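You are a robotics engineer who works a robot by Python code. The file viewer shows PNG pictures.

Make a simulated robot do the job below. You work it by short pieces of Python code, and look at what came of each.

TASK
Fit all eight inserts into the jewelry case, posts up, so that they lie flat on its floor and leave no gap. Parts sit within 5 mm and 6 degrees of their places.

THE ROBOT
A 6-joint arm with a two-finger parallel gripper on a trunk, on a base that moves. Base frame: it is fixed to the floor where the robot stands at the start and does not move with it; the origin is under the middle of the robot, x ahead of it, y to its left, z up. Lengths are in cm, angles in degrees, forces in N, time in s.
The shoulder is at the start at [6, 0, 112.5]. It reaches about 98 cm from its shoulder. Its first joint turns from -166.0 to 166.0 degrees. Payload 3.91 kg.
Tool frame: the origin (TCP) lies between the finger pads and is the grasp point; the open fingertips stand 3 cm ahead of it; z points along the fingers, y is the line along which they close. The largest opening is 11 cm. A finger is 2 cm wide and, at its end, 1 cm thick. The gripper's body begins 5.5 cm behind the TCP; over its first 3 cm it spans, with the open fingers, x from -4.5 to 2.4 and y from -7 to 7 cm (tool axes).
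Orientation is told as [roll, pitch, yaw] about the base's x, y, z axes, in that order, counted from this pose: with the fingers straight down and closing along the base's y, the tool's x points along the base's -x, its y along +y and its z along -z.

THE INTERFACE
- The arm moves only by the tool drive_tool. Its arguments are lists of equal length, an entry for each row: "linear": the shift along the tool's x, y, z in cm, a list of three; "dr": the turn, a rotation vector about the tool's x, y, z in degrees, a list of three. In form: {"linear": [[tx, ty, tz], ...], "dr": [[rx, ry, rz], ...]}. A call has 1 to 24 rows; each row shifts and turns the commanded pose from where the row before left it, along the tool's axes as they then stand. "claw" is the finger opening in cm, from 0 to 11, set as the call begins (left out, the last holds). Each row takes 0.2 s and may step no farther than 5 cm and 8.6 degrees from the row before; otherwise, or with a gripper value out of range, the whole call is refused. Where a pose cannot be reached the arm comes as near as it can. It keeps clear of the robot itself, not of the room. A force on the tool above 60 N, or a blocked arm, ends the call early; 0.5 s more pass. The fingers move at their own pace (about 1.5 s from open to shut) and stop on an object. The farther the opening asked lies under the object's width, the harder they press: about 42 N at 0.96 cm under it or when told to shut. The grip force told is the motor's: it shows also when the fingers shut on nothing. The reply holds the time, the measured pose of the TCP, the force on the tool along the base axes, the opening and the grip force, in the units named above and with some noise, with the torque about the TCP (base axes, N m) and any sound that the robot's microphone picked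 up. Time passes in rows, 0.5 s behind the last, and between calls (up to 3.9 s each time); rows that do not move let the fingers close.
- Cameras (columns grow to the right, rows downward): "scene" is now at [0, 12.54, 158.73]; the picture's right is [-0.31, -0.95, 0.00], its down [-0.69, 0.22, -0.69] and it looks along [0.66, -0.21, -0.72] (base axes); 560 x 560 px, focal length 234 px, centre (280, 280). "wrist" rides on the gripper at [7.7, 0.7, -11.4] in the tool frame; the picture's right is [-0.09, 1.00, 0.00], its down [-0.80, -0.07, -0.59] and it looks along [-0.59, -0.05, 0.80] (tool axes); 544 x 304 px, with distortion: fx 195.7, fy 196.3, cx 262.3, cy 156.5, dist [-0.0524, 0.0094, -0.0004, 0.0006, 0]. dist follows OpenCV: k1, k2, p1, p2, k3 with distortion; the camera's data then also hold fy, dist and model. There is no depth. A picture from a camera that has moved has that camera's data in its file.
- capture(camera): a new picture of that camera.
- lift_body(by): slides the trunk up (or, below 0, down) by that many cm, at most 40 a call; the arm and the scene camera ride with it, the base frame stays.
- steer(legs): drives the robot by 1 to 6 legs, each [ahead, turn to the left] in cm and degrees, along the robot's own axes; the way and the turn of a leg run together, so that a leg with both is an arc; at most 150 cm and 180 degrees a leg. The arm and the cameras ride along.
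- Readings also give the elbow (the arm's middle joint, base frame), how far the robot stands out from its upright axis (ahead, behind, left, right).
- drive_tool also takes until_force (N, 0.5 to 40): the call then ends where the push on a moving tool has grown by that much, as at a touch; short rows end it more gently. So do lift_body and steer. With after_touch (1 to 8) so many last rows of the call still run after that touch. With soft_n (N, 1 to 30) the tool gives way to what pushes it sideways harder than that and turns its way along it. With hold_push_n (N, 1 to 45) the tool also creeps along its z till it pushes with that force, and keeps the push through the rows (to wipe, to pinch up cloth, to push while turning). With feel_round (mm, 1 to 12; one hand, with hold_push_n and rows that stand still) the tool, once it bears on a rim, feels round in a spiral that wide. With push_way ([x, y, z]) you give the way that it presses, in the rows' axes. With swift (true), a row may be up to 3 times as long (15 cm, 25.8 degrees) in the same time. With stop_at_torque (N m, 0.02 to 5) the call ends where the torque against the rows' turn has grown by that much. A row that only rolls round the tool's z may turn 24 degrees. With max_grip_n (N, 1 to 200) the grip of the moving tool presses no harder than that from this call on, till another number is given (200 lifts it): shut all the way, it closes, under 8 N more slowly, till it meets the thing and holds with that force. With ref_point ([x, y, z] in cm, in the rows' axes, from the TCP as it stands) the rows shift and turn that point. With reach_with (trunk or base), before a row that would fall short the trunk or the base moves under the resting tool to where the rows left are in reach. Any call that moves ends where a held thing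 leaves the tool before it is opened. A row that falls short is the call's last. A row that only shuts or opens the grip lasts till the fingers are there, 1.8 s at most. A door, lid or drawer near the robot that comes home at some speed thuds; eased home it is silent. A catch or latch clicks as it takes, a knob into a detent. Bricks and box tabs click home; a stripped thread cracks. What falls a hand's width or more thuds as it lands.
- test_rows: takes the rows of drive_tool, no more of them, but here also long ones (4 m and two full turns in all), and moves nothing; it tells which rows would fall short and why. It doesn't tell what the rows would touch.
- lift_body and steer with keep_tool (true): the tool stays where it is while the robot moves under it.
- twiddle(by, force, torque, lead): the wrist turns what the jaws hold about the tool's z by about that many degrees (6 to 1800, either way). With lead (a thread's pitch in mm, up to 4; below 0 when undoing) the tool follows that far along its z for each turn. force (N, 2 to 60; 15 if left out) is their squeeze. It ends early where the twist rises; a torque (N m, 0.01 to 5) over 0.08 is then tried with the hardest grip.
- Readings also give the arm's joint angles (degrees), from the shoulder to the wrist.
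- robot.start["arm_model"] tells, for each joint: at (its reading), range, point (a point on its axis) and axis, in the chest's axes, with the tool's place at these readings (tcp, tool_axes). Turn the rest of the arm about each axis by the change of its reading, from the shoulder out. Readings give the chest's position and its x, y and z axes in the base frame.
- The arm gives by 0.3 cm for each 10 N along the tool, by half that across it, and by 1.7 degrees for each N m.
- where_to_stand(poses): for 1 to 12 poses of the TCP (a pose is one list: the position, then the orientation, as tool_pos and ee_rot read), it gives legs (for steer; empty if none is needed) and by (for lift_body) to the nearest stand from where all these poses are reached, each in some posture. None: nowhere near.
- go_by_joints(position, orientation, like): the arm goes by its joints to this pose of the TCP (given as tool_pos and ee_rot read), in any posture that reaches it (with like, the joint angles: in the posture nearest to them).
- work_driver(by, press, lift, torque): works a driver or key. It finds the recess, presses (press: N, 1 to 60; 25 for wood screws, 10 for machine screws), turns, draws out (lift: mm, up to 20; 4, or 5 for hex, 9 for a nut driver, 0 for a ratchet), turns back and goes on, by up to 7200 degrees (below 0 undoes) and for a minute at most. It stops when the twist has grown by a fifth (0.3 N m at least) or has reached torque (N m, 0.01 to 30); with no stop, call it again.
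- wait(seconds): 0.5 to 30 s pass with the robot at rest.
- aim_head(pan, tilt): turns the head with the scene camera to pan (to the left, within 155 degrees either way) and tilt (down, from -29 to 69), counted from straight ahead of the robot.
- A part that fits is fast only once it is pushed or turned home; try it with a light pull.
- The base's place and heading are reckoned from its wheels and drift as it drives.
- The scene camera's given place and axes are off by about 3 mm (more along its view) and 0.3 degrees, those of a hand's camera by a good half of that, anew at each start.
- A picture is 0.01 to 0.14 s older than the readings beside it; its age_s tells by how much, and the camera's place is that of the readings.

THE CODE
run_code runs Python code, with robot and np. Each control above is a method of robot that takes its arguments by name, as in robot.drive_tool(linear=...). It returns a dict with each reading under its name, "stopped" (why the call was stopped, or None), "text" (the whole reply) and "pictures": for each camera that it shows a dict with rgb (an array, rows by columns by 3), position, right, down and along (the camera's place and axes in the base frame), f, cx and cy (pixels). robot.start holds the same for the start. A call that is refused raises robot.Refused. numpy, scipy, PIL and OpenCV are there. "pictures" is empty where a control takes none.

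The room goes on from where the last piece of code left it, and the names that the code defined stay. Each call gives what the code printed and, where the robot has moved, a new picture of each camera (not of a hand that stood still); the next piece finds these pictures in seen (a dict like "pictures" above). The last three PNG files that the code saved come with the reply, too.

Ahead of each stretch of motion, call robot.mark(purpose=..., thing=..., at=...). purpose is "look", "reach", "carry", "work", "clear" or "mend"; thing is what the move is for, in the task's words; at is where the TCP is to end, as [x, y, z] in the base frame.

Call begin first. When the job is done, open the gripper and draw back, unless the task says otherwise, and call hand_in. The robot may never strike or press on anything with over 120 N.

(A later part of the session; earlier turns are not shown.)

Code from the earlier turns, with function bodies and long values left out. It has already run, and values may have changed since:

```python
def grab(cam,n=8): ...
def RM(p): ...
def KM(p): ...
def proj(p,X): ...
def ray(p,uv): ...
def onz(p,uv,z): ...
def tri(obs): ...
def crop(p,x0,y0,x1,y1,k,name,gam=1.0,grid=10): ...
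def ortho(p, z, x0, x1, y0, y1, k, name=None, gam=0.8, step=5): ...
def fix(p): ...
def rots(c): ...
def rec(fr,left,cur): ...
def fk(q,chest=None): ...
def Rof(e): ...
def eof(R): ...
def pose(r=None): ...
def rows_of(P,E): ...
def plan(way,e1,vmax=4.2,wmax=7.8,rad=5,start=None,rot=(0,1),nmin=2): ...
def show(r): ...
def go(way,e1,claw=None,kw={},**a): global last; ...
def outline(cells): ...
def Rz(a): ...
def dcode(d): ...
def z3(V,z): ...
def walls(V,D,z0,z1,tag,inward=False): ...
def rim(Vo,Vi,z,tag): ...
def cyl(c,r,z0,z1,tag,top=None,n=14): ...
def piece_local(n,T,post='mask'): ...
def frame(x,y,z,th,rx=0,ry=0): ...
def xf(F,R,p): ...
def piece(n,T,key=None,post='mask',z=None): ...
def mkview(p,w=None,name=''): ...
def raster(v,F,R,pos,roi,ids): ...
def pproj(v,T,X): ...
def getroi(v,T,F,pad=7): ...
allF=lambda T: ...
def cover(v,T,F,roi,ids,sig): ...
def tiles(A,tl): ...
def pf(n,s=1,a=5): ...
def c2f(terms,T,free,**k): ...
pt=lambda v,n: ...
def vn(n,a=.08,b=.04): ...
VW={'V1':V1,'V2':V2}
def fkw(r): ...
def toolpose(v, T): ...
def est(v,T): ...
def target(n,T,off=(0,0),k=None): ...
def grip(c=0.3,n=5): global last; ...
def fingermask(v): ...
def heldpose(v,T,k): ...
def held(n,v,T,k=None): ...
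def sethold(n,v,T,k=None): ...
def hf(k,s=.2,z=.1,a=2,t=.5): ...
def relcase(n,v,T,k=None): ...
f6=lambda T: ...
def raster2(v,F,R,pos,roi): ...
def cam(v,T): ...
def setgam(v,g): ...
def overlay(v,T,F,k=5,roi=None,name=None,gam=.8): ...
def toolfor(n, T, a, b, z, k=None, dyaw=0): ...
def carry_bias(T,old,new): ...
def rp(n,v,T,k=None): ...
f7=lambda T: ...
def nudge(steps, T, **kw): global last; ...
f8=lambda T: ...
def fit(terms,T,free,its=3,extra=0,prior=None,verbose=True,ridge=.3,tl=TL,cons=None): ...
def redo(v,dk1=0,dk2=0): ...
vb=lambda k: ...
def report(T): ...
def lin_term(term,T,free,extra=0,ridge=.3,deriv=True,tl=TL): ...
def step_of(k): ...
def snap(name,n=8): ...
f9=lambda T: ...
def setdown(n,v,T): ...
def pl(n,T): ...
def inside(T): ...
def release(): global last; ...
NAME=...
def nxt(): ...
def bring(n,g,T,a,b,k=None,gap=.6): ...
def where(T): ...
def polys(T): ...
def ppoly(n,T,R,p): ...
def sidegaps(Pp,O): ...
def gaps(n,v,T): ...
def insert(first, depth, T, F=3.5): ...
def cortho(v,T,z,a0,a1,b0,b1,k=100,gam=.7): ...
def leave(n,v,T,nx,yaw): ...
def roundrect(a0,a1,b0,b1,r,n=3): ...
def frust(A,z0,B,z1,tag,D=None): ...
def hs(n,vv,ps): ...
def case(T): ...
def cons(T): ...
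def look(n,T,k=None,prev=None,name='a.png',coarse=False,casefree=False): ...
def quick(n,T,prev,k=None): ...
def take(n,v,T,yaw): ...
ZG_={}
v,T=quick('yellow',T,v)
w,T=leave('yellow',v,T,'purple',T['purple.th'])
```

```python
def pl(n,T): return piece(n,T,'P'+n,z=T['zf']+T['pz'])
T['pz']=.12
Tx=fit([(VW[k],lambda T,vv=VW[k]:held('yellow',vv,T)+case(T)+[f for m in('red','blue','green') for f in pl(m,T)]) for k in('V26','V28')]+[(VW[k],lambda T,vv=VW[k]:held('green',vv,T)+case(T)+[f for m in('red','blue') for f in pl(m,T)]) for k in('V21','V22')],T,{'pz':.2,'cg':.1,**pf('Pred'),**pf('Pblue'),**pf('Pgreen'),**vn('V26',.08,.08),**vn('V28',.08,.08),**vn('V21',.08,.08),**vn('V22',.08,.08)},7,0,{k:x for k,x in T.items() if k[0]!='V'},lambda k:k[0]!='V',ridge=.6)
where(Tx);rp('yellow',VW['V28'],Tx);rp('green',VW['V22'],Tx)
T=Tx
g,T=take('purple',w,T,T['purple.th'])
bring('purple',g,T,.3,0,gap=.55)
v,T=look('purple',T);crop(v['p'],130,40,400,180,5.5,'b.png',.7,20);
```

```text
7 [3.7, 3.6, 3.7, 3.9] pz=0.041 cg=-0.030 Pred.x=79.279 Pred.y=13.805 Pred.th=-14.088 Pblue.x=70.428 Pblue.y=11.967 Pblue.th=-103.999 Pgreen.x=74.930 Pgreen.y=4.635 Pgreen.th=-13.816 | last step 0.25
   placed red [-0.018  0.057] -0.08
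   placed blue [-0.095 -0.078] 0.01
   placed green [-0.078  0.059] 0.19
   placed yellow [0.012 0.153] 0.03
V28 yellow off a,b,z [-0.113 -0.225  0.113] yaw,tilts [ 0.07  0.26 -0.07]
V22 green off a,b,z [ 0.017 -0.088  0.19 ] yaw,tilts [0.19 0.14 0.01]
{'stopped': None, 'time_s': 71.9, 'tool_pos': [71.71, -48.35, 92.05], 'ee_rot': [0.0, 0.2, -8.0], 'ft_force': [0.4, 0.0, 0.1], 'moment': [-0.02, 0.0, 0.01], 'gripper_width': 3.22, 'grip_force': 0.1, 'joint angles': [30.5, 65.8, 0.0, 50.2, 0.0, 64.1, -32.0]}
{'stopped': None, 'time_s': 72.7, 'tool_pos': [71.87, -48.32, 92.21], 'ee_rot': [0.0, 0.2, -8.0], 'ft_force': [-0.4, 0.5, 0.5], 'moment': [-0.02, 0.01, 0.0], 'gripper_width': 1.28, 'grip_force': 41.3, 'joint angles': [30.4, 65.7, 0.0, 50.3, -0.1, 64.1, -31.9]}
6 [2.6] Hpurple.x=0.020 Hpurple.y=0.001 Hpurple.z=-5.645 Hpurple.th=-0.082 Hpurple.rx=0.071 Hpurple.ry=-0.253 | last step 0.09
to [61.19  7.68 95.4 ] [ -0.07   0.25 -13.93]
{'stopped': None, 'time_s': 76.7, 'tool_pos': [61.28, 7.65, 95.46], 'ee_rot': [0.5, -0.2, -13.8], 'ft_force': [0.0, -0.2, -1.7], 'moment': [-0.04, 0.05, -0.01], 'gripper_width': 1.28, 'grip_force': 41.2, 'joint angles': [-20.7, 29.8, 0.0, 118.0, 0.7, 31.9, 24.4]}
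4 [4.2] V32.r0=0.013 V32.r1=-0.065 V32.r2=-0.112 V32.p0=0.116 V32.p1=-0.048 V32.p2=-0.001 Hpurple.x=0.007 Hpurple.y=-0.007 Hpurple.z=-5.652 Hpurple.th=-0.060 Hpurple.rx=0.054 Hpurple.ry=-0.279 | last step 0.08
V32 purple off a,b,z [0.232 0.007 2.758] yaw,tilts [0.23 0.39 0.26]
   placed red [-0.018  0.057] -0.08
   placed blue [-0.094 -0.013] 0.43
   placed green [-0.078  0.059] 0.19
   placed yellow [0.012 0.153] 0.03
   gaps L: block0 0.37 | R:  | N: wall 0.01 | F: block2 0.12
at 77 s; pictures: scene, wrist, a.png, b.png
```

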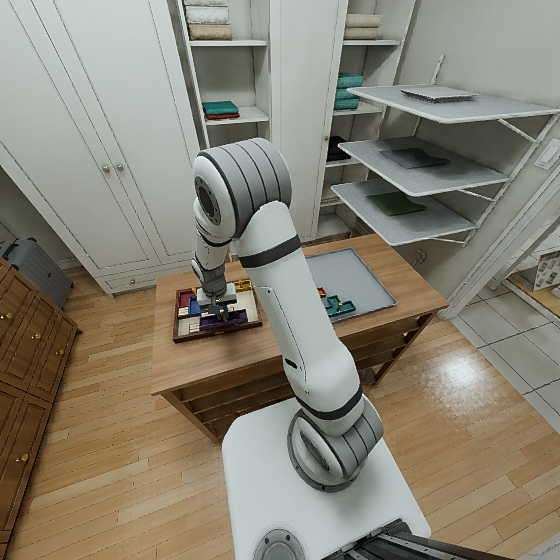

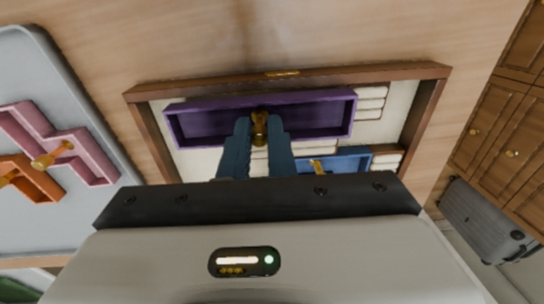

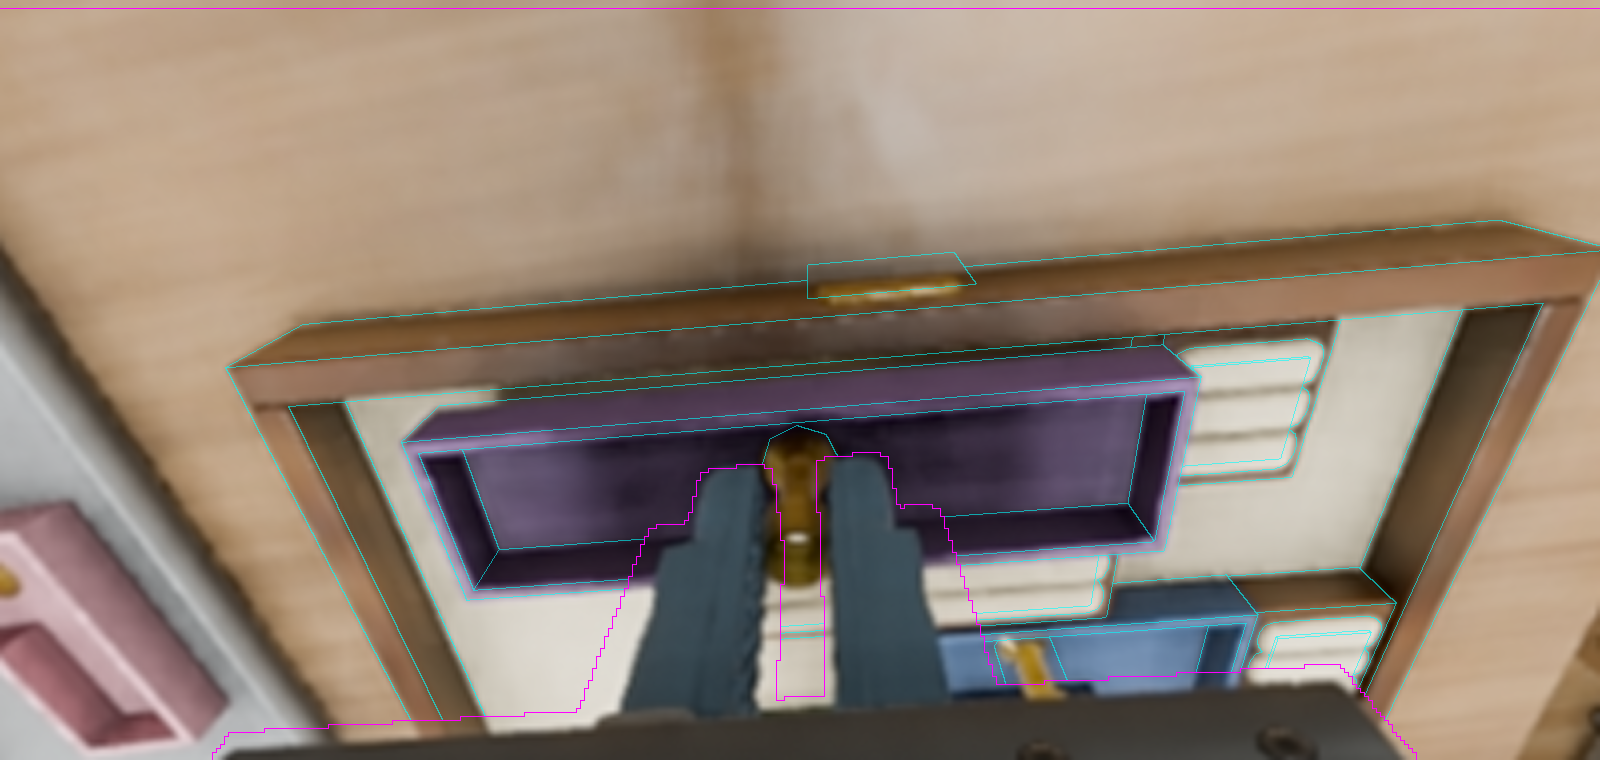

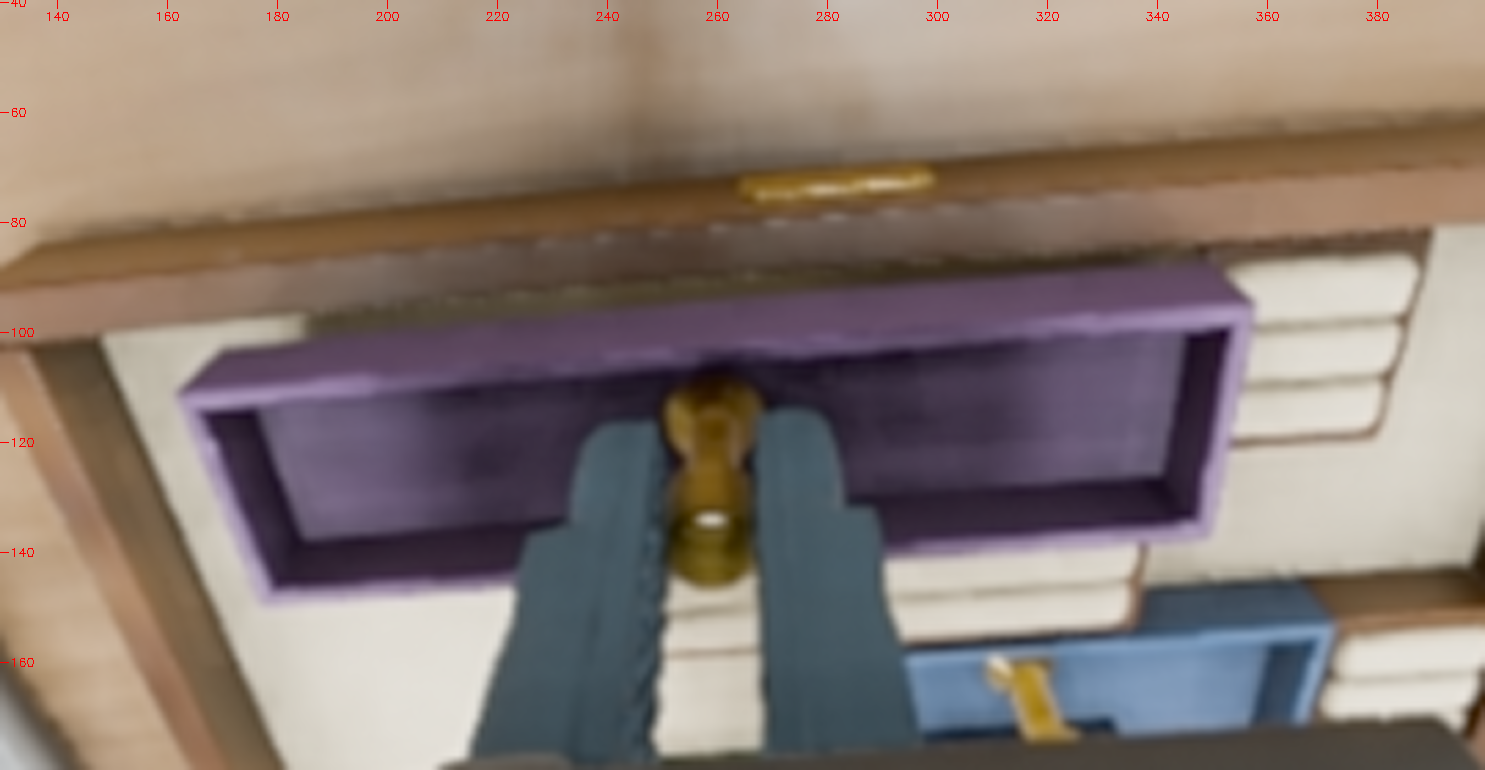

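```python
p0,e0=pose();Rc,_=frame(0,0,0,T['C.th'])
go([p0+Rc@[-.05,.05,-.42]],e0+[-.3,.1,-.22],vmax=.3)
v,T=look('purple',T,prev=v);crop(v['p'],130,40,400,180,5.5,'b.png',.7,20);
```

```text
{'stopped': None, 'time_s': 77.6, 'tool_pos': [61.29, 7.55, 95.09], 'ee_rot': [-0.1, 0.1, -14.3], 'ft_force': [-0.4, -0.5, -1.9], 'moment': [0.0, -0.02, 0.01], 'gripper_width': 1.28, 'grip_force': 41.1, 'joint angles': [-21.0, 30.4, 0.0, 117.9, -0.1, 31.8, 25.7]}
6 [4.1] V33.r0=-0.130 V33.r1=-0.054 V33.r2=-0.023 V33.p0=0.051 V33.p1=-0.089 V33.p2=0.031 Hpurple.x=-0.032 Hpurple.y=-0.014 Hpurple.z=-5.643 Hpurple.th=0.228 Hpurple.rx=0.123 Hpurple.ry=0.014 | last step 0.12
V33 purple off a,b,z [ 0.285 -0.114  2.393] yaw,tilts [-0.06  0.03 -0.09]
   placed red [-0.018  0.057] -0.08
   placed blue [-0.091 -0.021] 0.34
   placed green [-0.078  0.059] 0.19
   placed yellow [0.012 0.153] 0.03
   gaps L: block0 0.43 | R:  | N: wall -0.09 | F: block2 0.25
at 78 s; pictures: scene, wrist, a.png, b.png
```

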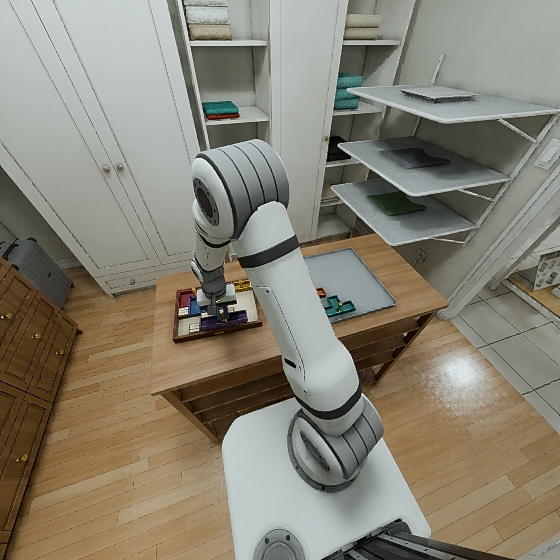

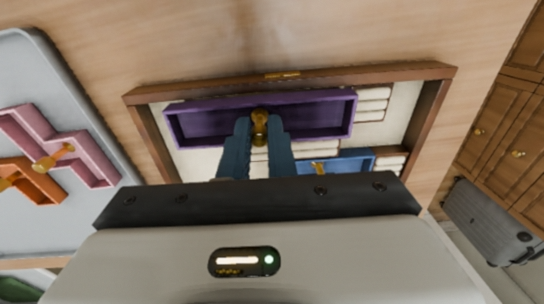

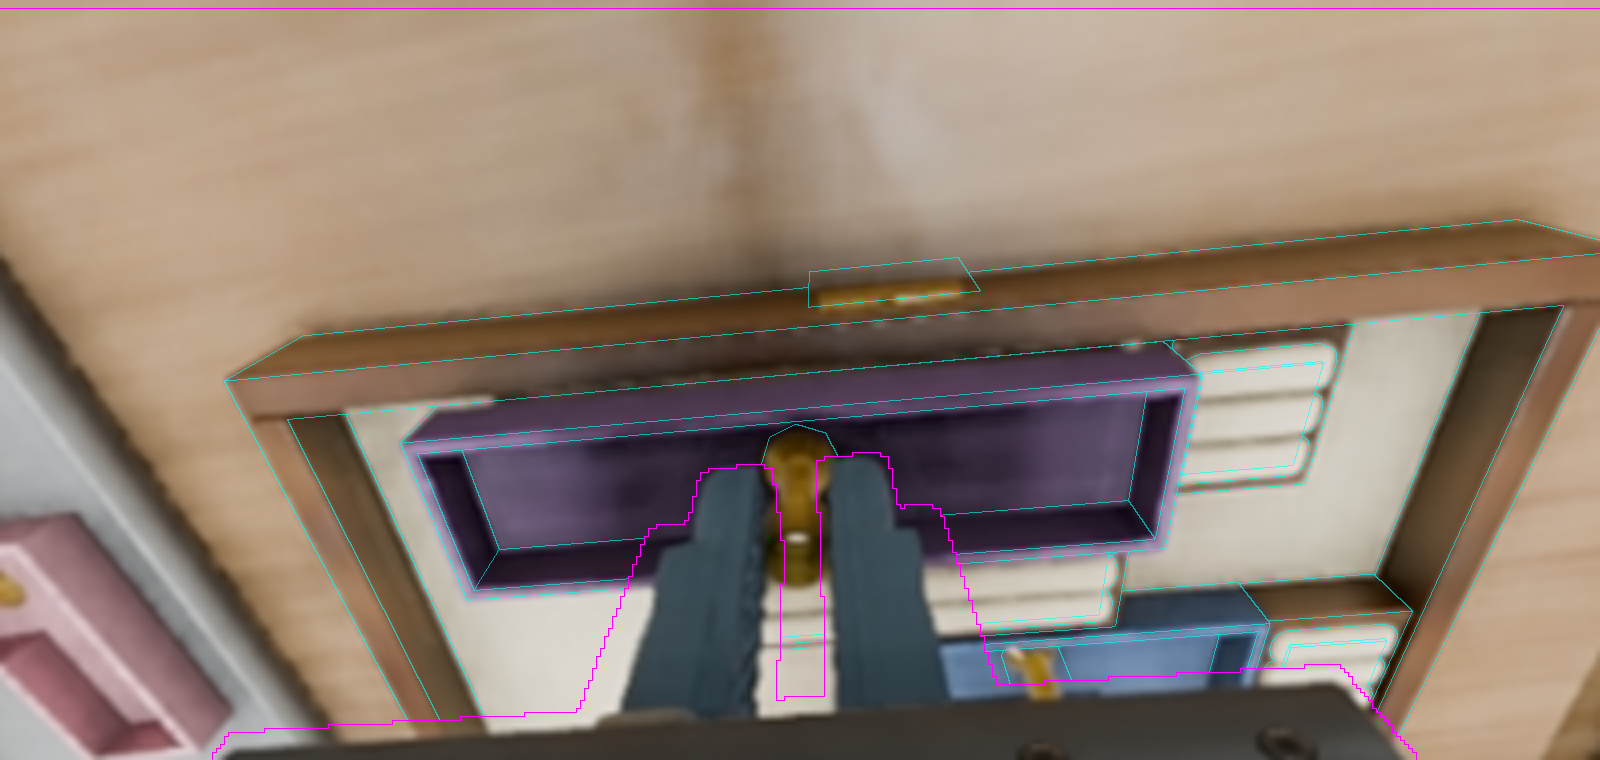

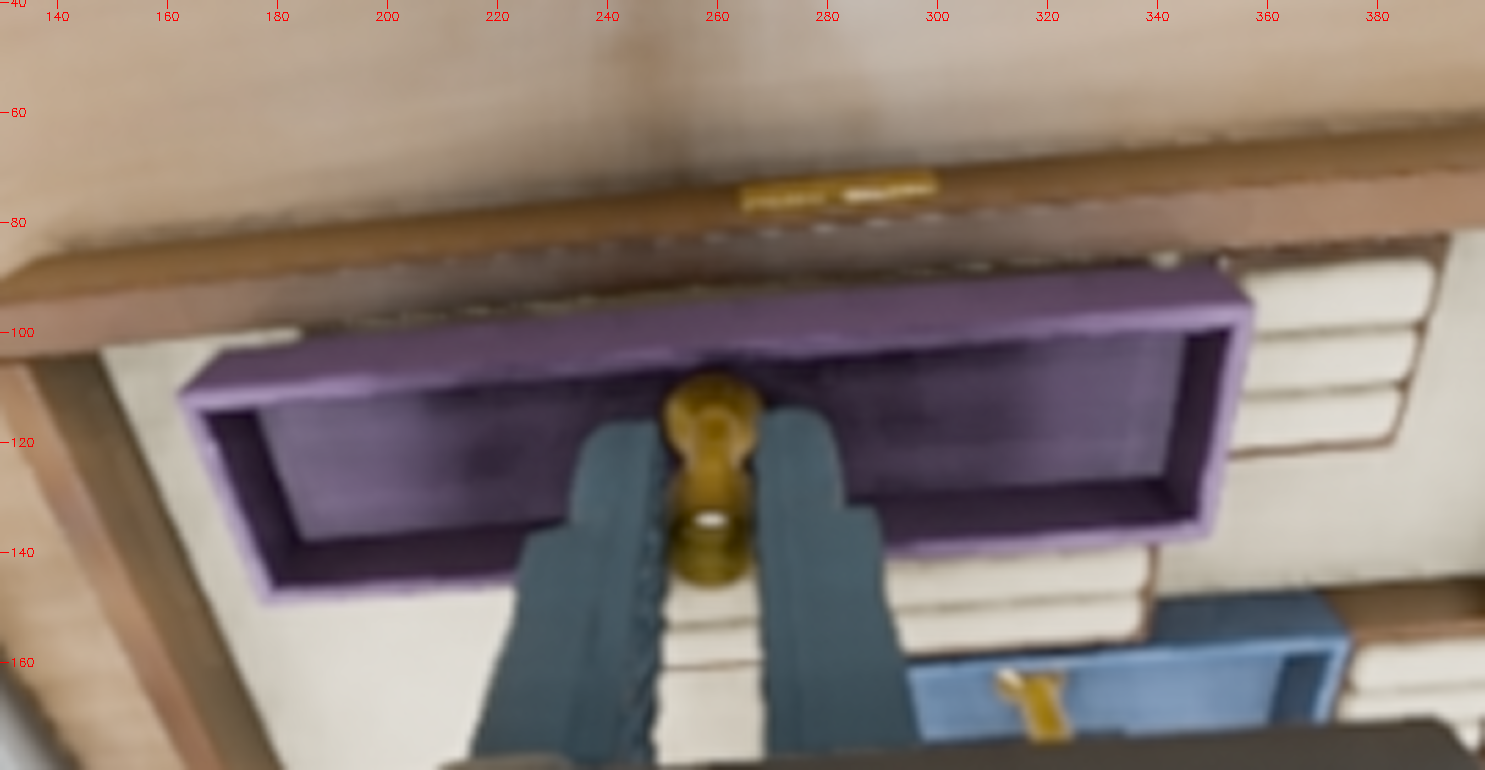

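```python
T['cg']=.05;T['pz']=.1
insert([(0,.05,-.02),(-.03,.02,-.06)],95.08-(ZG_['purple']+.52),T)
v,T=look('purple',T,prev=v);crop(v['p'],130,40,400,180,5.5,'b.png',.7,20);
```

```text
{'stopped': "stopped in row 14: the force on the tool changed by as much as was asked; the commanded pose now lies on the row's line, as far along as the tool got", 'time_s': 81.0, 'tool_pos': [61.29, 7.84, 92.77], 'ee_rot': [0.0, 0.1, -14.3], 'ft_force': [-0.2, 0.6, 0.6], 'moment': [0.04, 0.0, -0.01], 'gripper_width': 1.28, 'grip_force': 41.3, 'joint angles': [-21.0, 33.3, 0.0, 117.8, 0.0, 28.9, 25.7]}
sank 2.32 of 2.34
3 [4.3] V34.r0=-0.011 V34.r1=0.173 V34.r2=0.040 V34.p0=-0.083 V34.p1=-0.040 V34.p2=-0.051 Hpurple.x=-0.035 Hpurple.y=-0.014 Hpurple.z=-5.626 Hpurple.th=0.301 Hpurple.rx=0.271 Hpurple.ry=-0.194 | last step 0.11
V34 purple off a,b,z [ 0.24  -0.111  0.133] yaw,tilts [0.16 0.18 0.32]
   placed red [-0.018  0.057] -0.08
   placed blue [-0.098 -0.063] 0.29
   placed green [-0.078  0.059] 0.19
   placed yellow [0.012 0.153] 0.03
   gaps L: block0 0.38 | R:  | N: wall -0.02 | F: block2 0.24
at 81 s; pictures: scene, wrist, a.png, b.png
```

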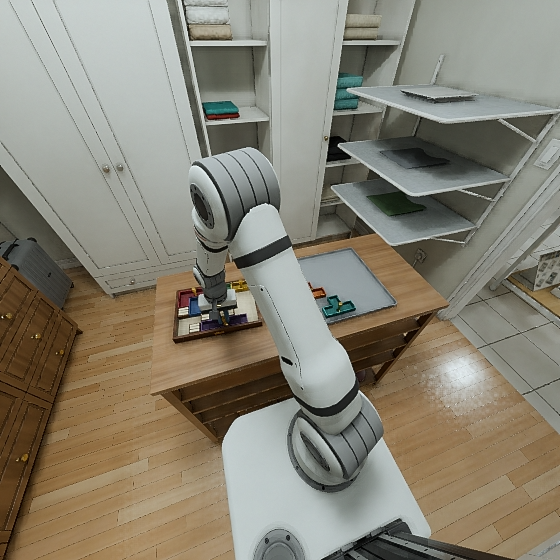

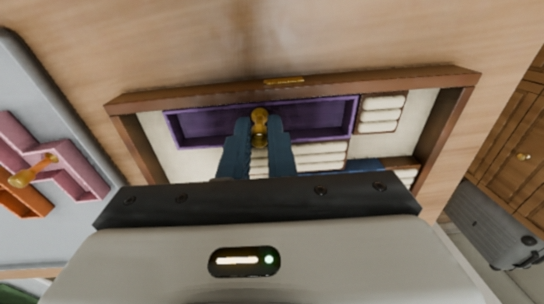

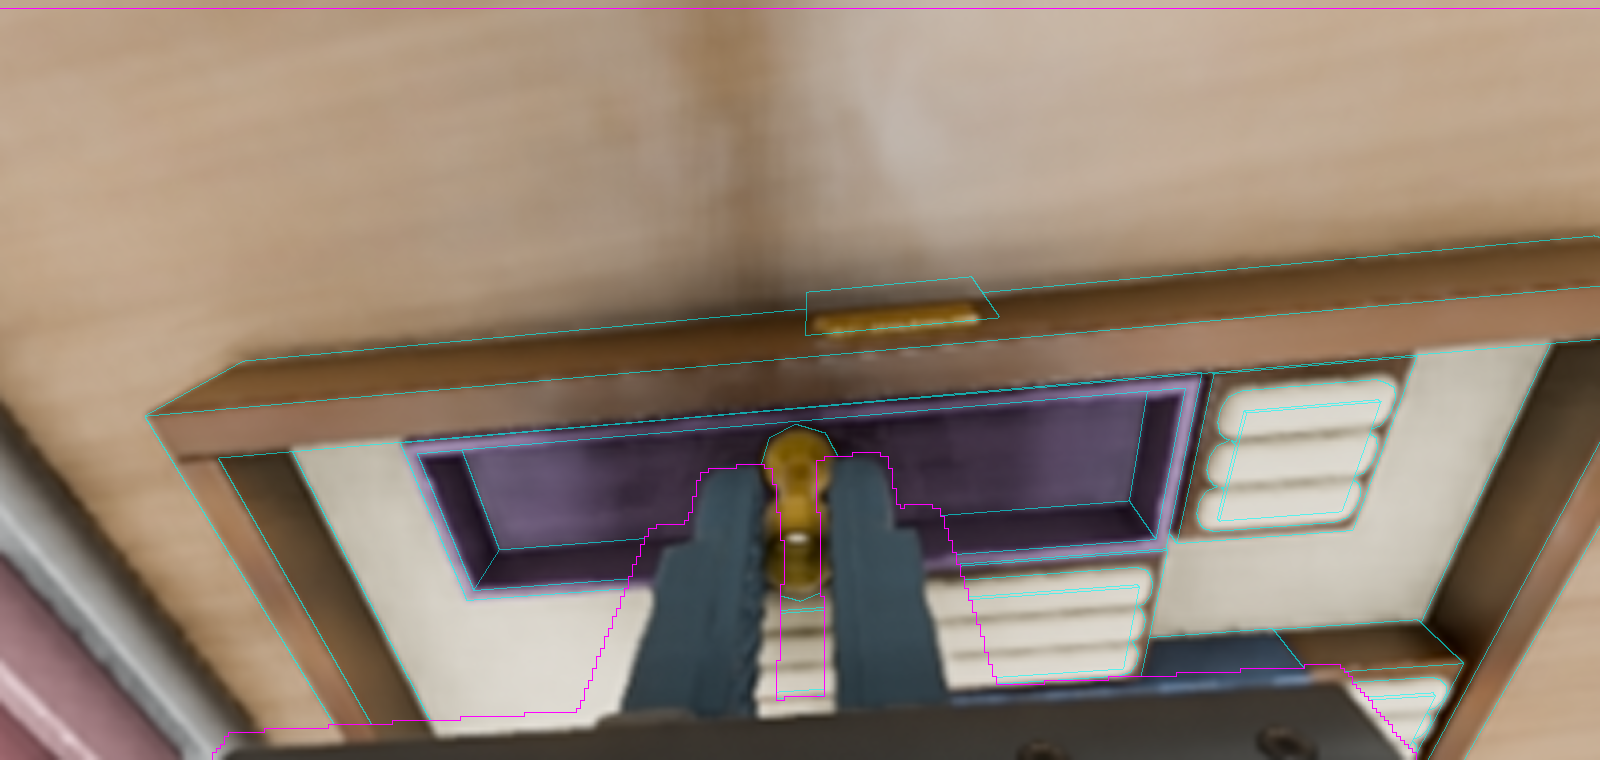

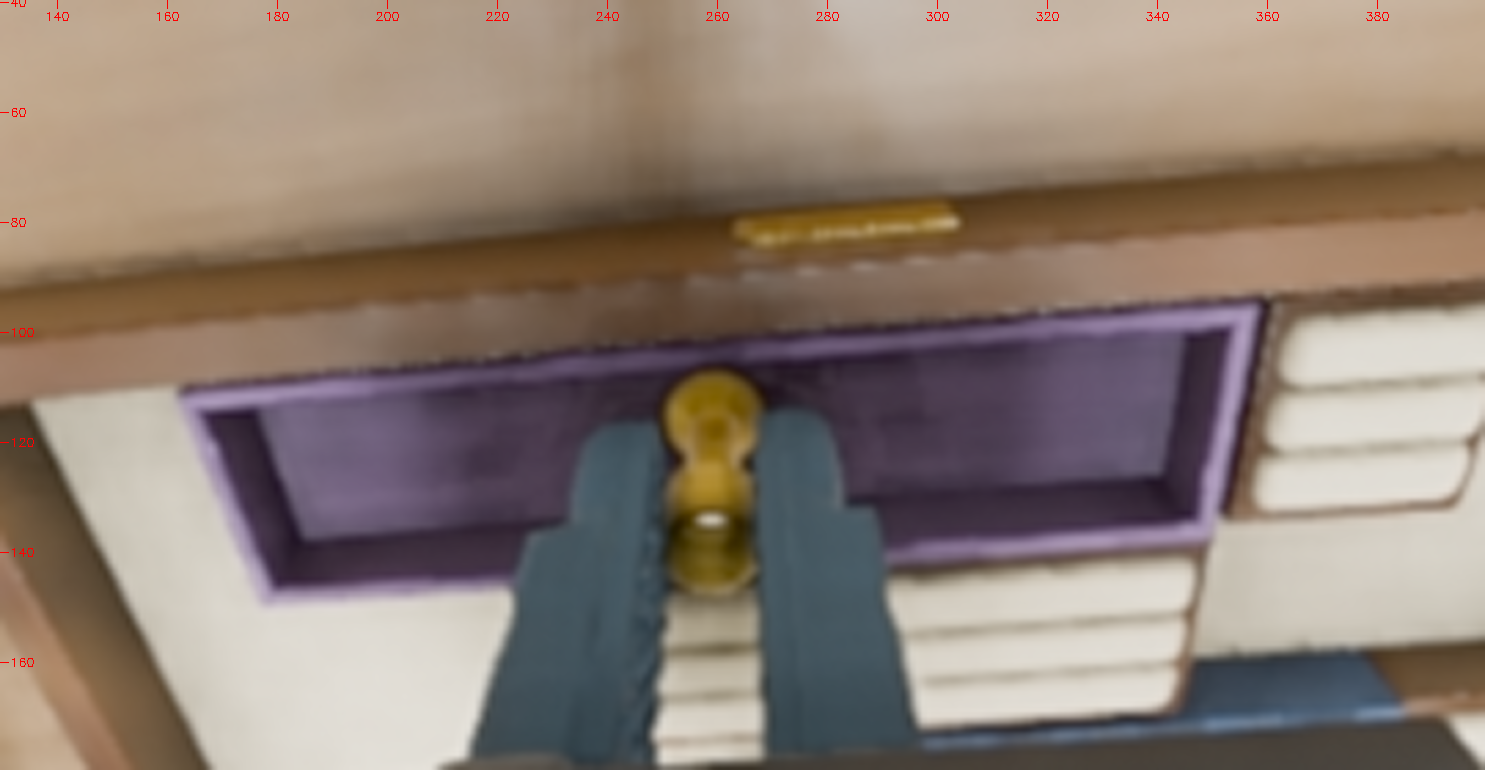

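```python
robot.mark(purpose='carry',thing=NAME['purple'],at=[61.36,8.1,92.77])
nudge([(-.12,0,0),(-.12,0,0),(-.1,0,0)],T,until_force=3)
v,T=quick('purple',T,v)
w,T=leave('purple',v,T,'teal',T['teal.th']-90)
```

```text
{'stopped': None, 'time_s': 81.8, 'tool_pos': [61.32, 8.15, 92.81], 'ee_rot': [0.0, 0.0, -14.2], 'ft_force': [-0.4, -0.1, -0.2], 'moment': [0.03, -0.01, -0.02], 'gripper_width': 1.28, 'grip_force': 41.4, 'joint angles': [-21.4, 33.3, 0.0, 117.7, -0.1, 29.0, 26.1]}
V35 purple off a,b,z [-0.037 -0.14   0.142] yaw,tilts [0.16 0.2  0.35]
   placed red [-0.018  0.057] -0.08
   placed blue [-0.107 -0.07 ] 0.16
   placed green [-0.078  0.059] 0.19
   placed yellow [0.012 0.153] 0.03
   gaps L: block0 0.10 | R:  | N: wall -0.05 | F: block2 0.27
{'stopped': None, 'time_s': 82.6, 'tool_pos': [61.34, 8.15, 92.79], 'ee_rot': [0.0, 0.0, -14.2], 'ft_force': [0.1, -0.3, 0.3], 'moment': [0.01, 0.05, 0.01], 'gripper_width': 3.26, 'grip_force': 0.0, 'joint angles': [-21.4, 33.4, 0.0, 117.7, -0.1, 29.0, 26.1]}
{'stopped': None, 'time_s': 86.2, 'tool_pos': [48.1, -32.26, 95.77], 'ee_rot': [-0.2, 0.0, -99.5], 'ft_force': [-0.4, 0.2, -0.6], 'moment': [-0.01, 0.0, -0.01], 'gripper_width': 3.26, 'grip_force': 0.0, 'joint angles': [34.1, 28.1, 0.0, 120.8, -0.4, 31.4, 56.1]}
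3 [4.1] teal.x=48.071 teal.y=-31.695 teal.th=-9.947 | last step 0.07
(array([ 47.95952058, -31.99062844,  95.6737481 ]), array([-4.58242745e-01,  1.64848706e-02, -9.94988640e+01]))
at 86 s; pictures: scene, wrist, b.png, a.png
```

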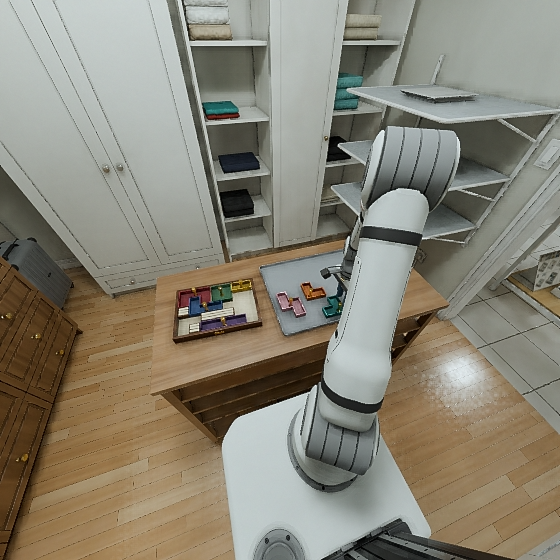

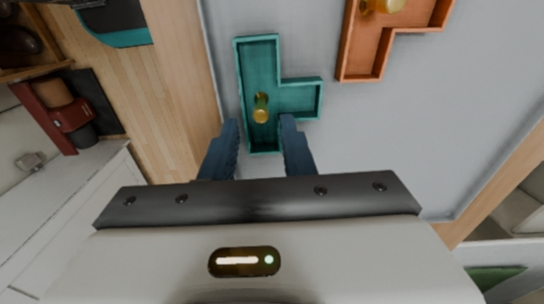

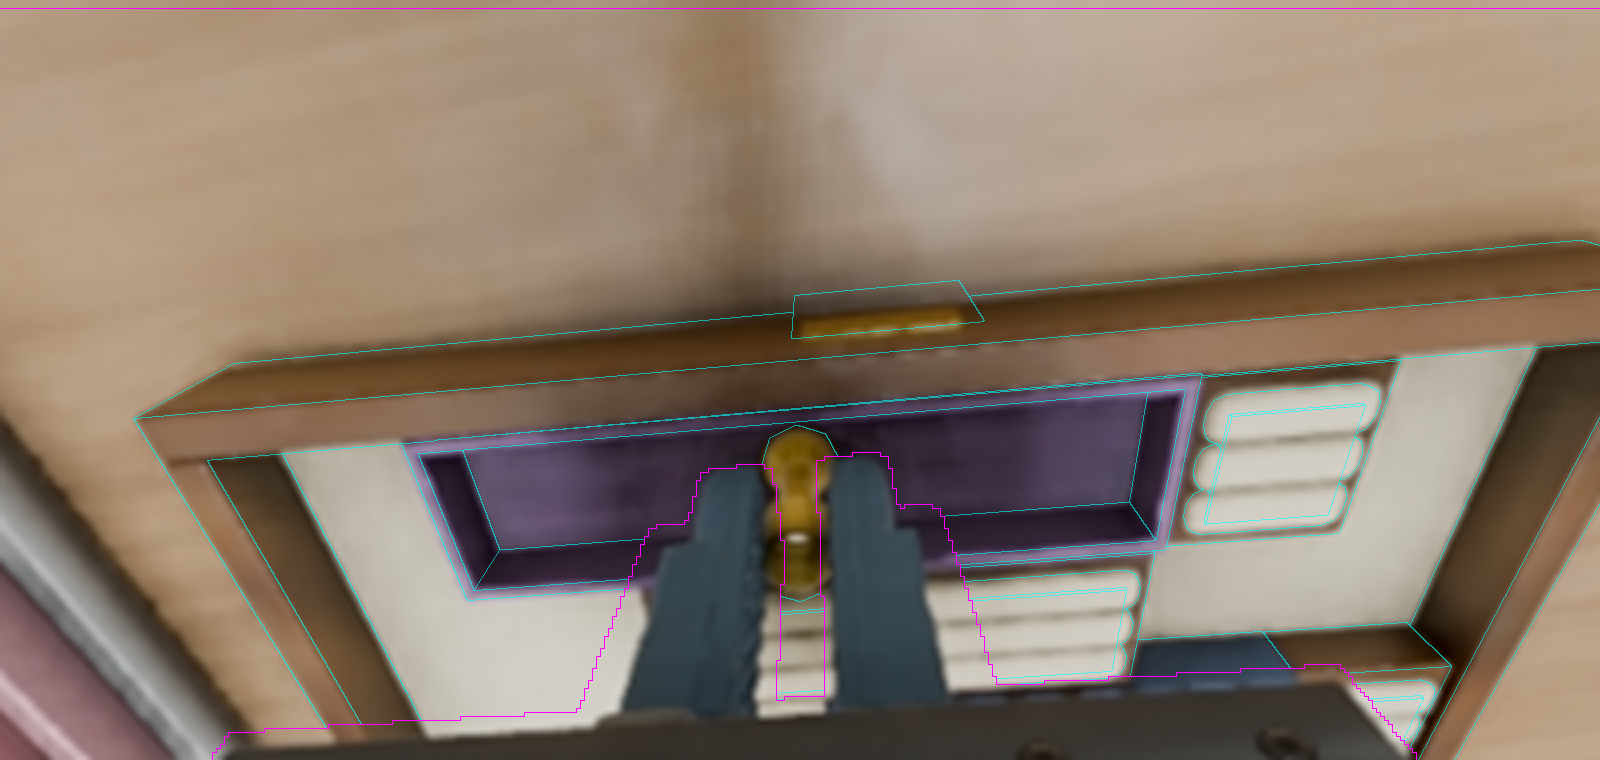

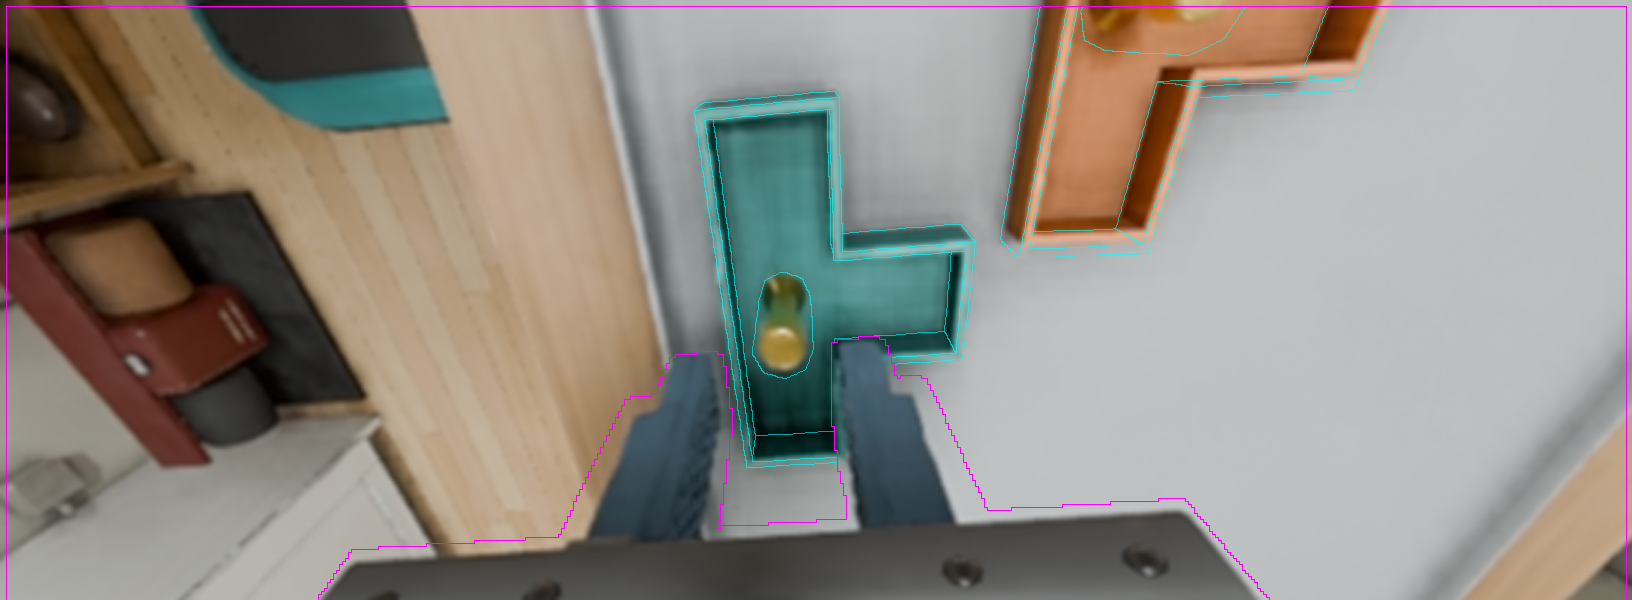

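```python
g,T=take('teal',w,T,T['teal.th']-90)
bring('teal',g,T,0.,.3,gap=.5)
v,T=look('teal',T);crop(v['p'],190,20,380,180,7,'b.png',.7,20);
```

```text
{'stopped': None, 'time_s': 87.2, 'tool_pos': [48.09, -31.72, 92.4], 'ee_rot': [0.1, -0.2, -100.0], 'ft_force': [0.3, 0.4, 0.6], 'moment': [-0.01, -0.01, 0.0], 'gripper_width': 3.26, 'grip_force': 0.0, 'joint angles': [33.8, 32.1, 0.0, 121.7, -0.2, 26.0, 56.8]}
{'stopped': None, 'time_s': 88.0, 'tool_pos': [48.14, -31.74, 92.38], 'ee_rot': [0.1, -0.2, -100.0], 'ft_force': [1.2, -0.8, -0.6], 'moment': [0.04, 0.01, 0.01], 'gripper_width': 1.25, 'grip_force': 40.0, 'joint angles': [33.8, 32.1, 0.0, 121.6, -0.2, 26.0, 56.8]}
5 [3.4] Hteal.x=0.021 Hteal.y=-0.022 Hteal.z=-5.736 Hteal.th=89.916 Hteal.rx=-0.126 Hteal.ry=0.064 | last step 0.06
to [62.99 -2.77 95.44] [  0.13  -0.06 -13.92]
{'stopped': None, 'time_s': 92.2, 'tool_pos': [63.26, -2.8, 95.39], 'ee_rot': [0.4, -0.1, -14.0], 'ft_force': [-0.5, -0.8, -1.2], 'moment': [0.01, 0.02, -0.02], 'gripper_width': 1.25, 'grip_force': 40.5, 'joint angles': [-7.6, 31.0, 0.0, 115.9, 0.6, 32.8, 11.5]}
6 [4.7] V38.r0=0.240 V38.r1=0.510 V38.r2=-0.050 V38.p0=-0.244 V38.p1=0.023 V38.p2=0.259 Hteal.x=0.023 Hteal.y=-0.020 Hteal.z=-5.736 Hteal.th=89.850 Hteal.rx=-0.151 Hteal.ry=0.071 | last step 0.56
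V38 teal off a,b,z [0.09  0.648 2.459] yaw,tilts [ 0.2  -0.11  0.53]
   placed red [-0.003  0.021] 0.15
   placed blue [-0.054 -0.101] 0.11
   placed green [-0.069  0.03 ] 0.33
   placed yellow [-0.007  0.106] 0.09
   placed purple [-0.042 -0.172] 0.39
   gaps L: block2 0.23 purple 0.27 | R: wall 0.00 | N: purple 0.88 wall 0.75 | F:
at 92 s; pictures: scene, wrist, a.png, b.png
```

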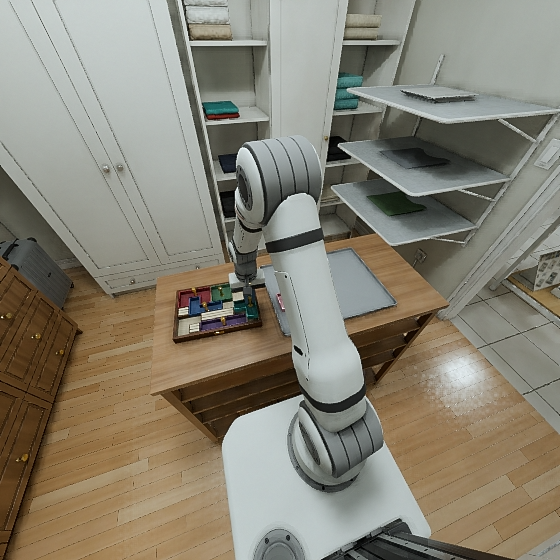

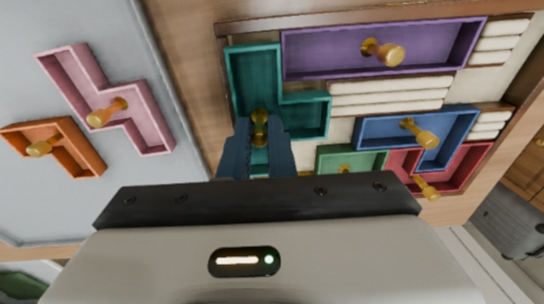

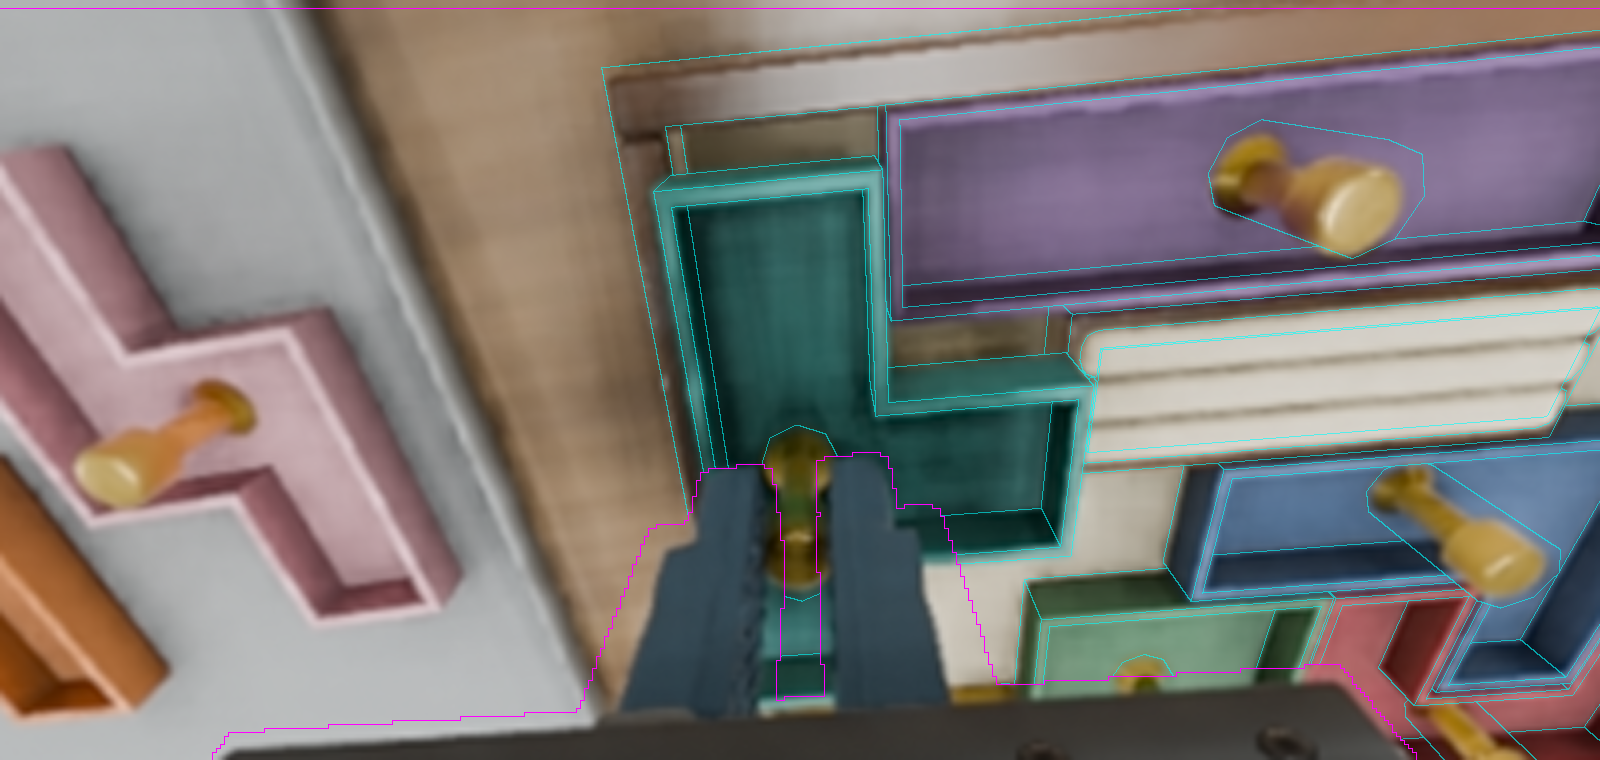

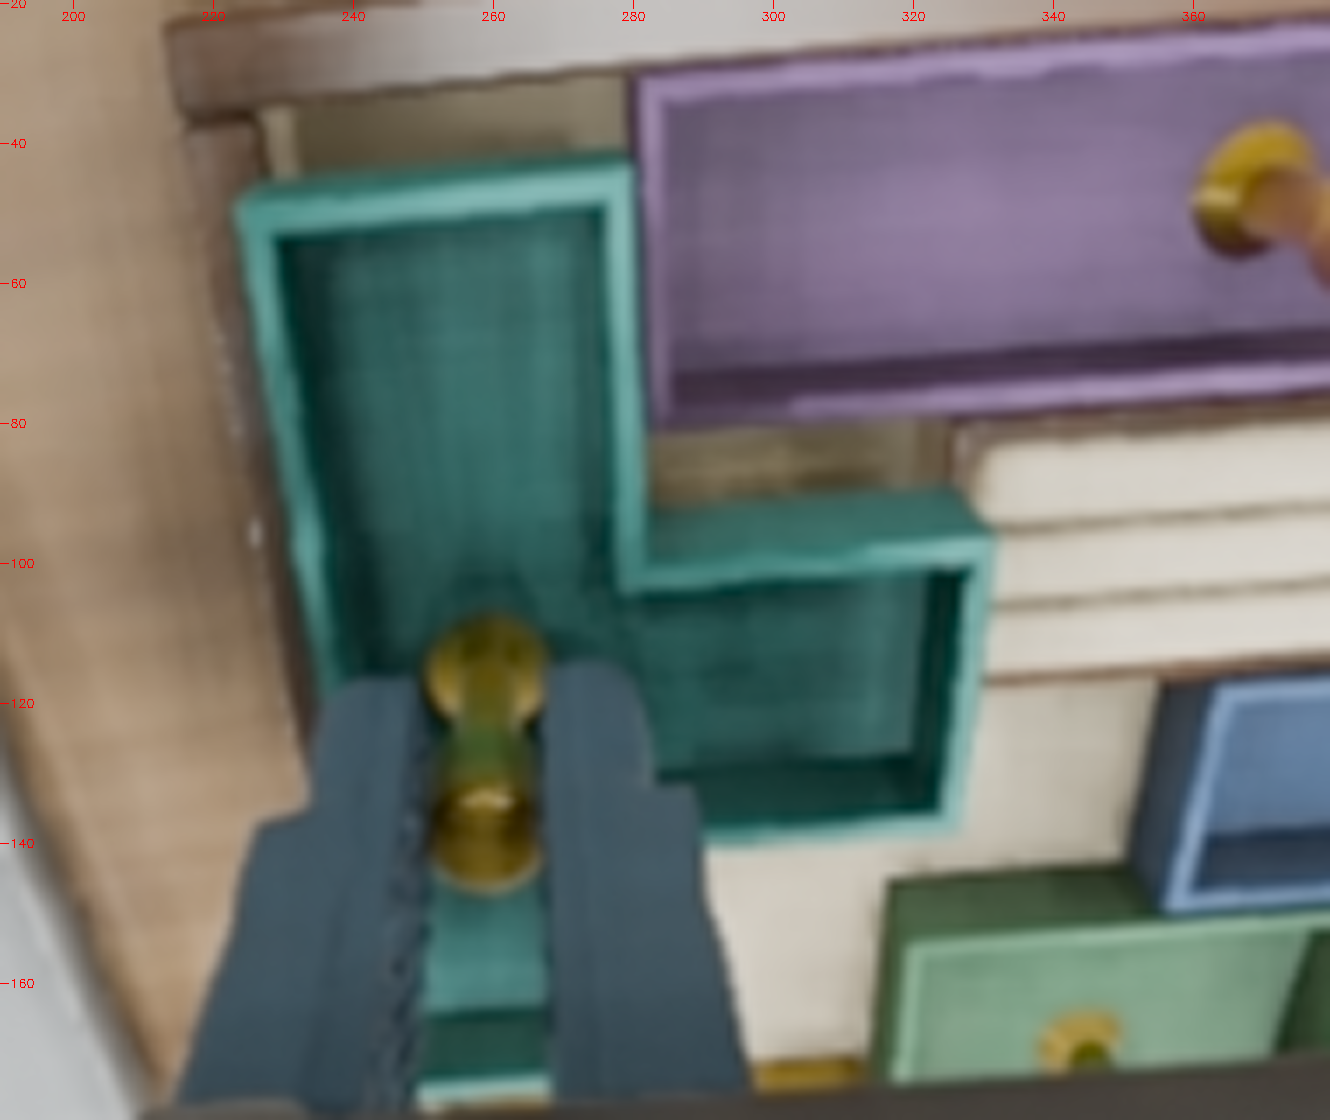

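```python
nudge([(-.05,-.17,-.06,-.08),(-.05,-.17,-.06,-.08)],T)
for q in vn(v['name']): T[q]=0
v,T=look('teal',T,prev=v);crop(v['p'],200,15,350,125,10,'b.png',.7,10);
```

```text
{'stopped': None, 'time_s': 92.9, 'tool_pos': [62.91, -2.63, 95.34], 'ee_rot': [0.4, -0.2, -13.9], 'ft_force': [-0.1, -0.1, -1.0], 'moment': [0.01, 0.04, 0.01], 'gripper_width': 1.25, 'grip_force': 40.4, 'joint angles': [-7.8, 30.8, 0.0, 116.5, 0.6, 32.3, 11.7]}
6 [4.8] V39.r0=0.033 V39.r1=0.315 V39.r2=-0.074 V39.p0=-0.153 V39.p1=-0.058 V39.p2=0.115 Hteal.x=0.025 Hteal.y=-0.023 Hteal.z=-5.731 Hteal.th=89.888 Hteal.rx=-0.144 Hteal.ry=0.043 | last step 0.12
V39 teal off a,b,z [-0.041  0.268  2.381] yaw,tilts [0.16 0.18 0.39]
   placed red [-0.022  0.049] 0.09
   placed blue [-0.071 -0.093] 0.05
   placed green [-0.095  0.049] 0.33
   placed yellow [-0.007  0.106] 0.09
   placed purple [-0.042 -0.204] 0.3
   gaps L: block2 0.10 purple 0.13 | R: wall 0.14 | N: purple 0.55 wall 0.37 | F:
at 93 s; pictures: scene, wrist, a.png, b.png
```

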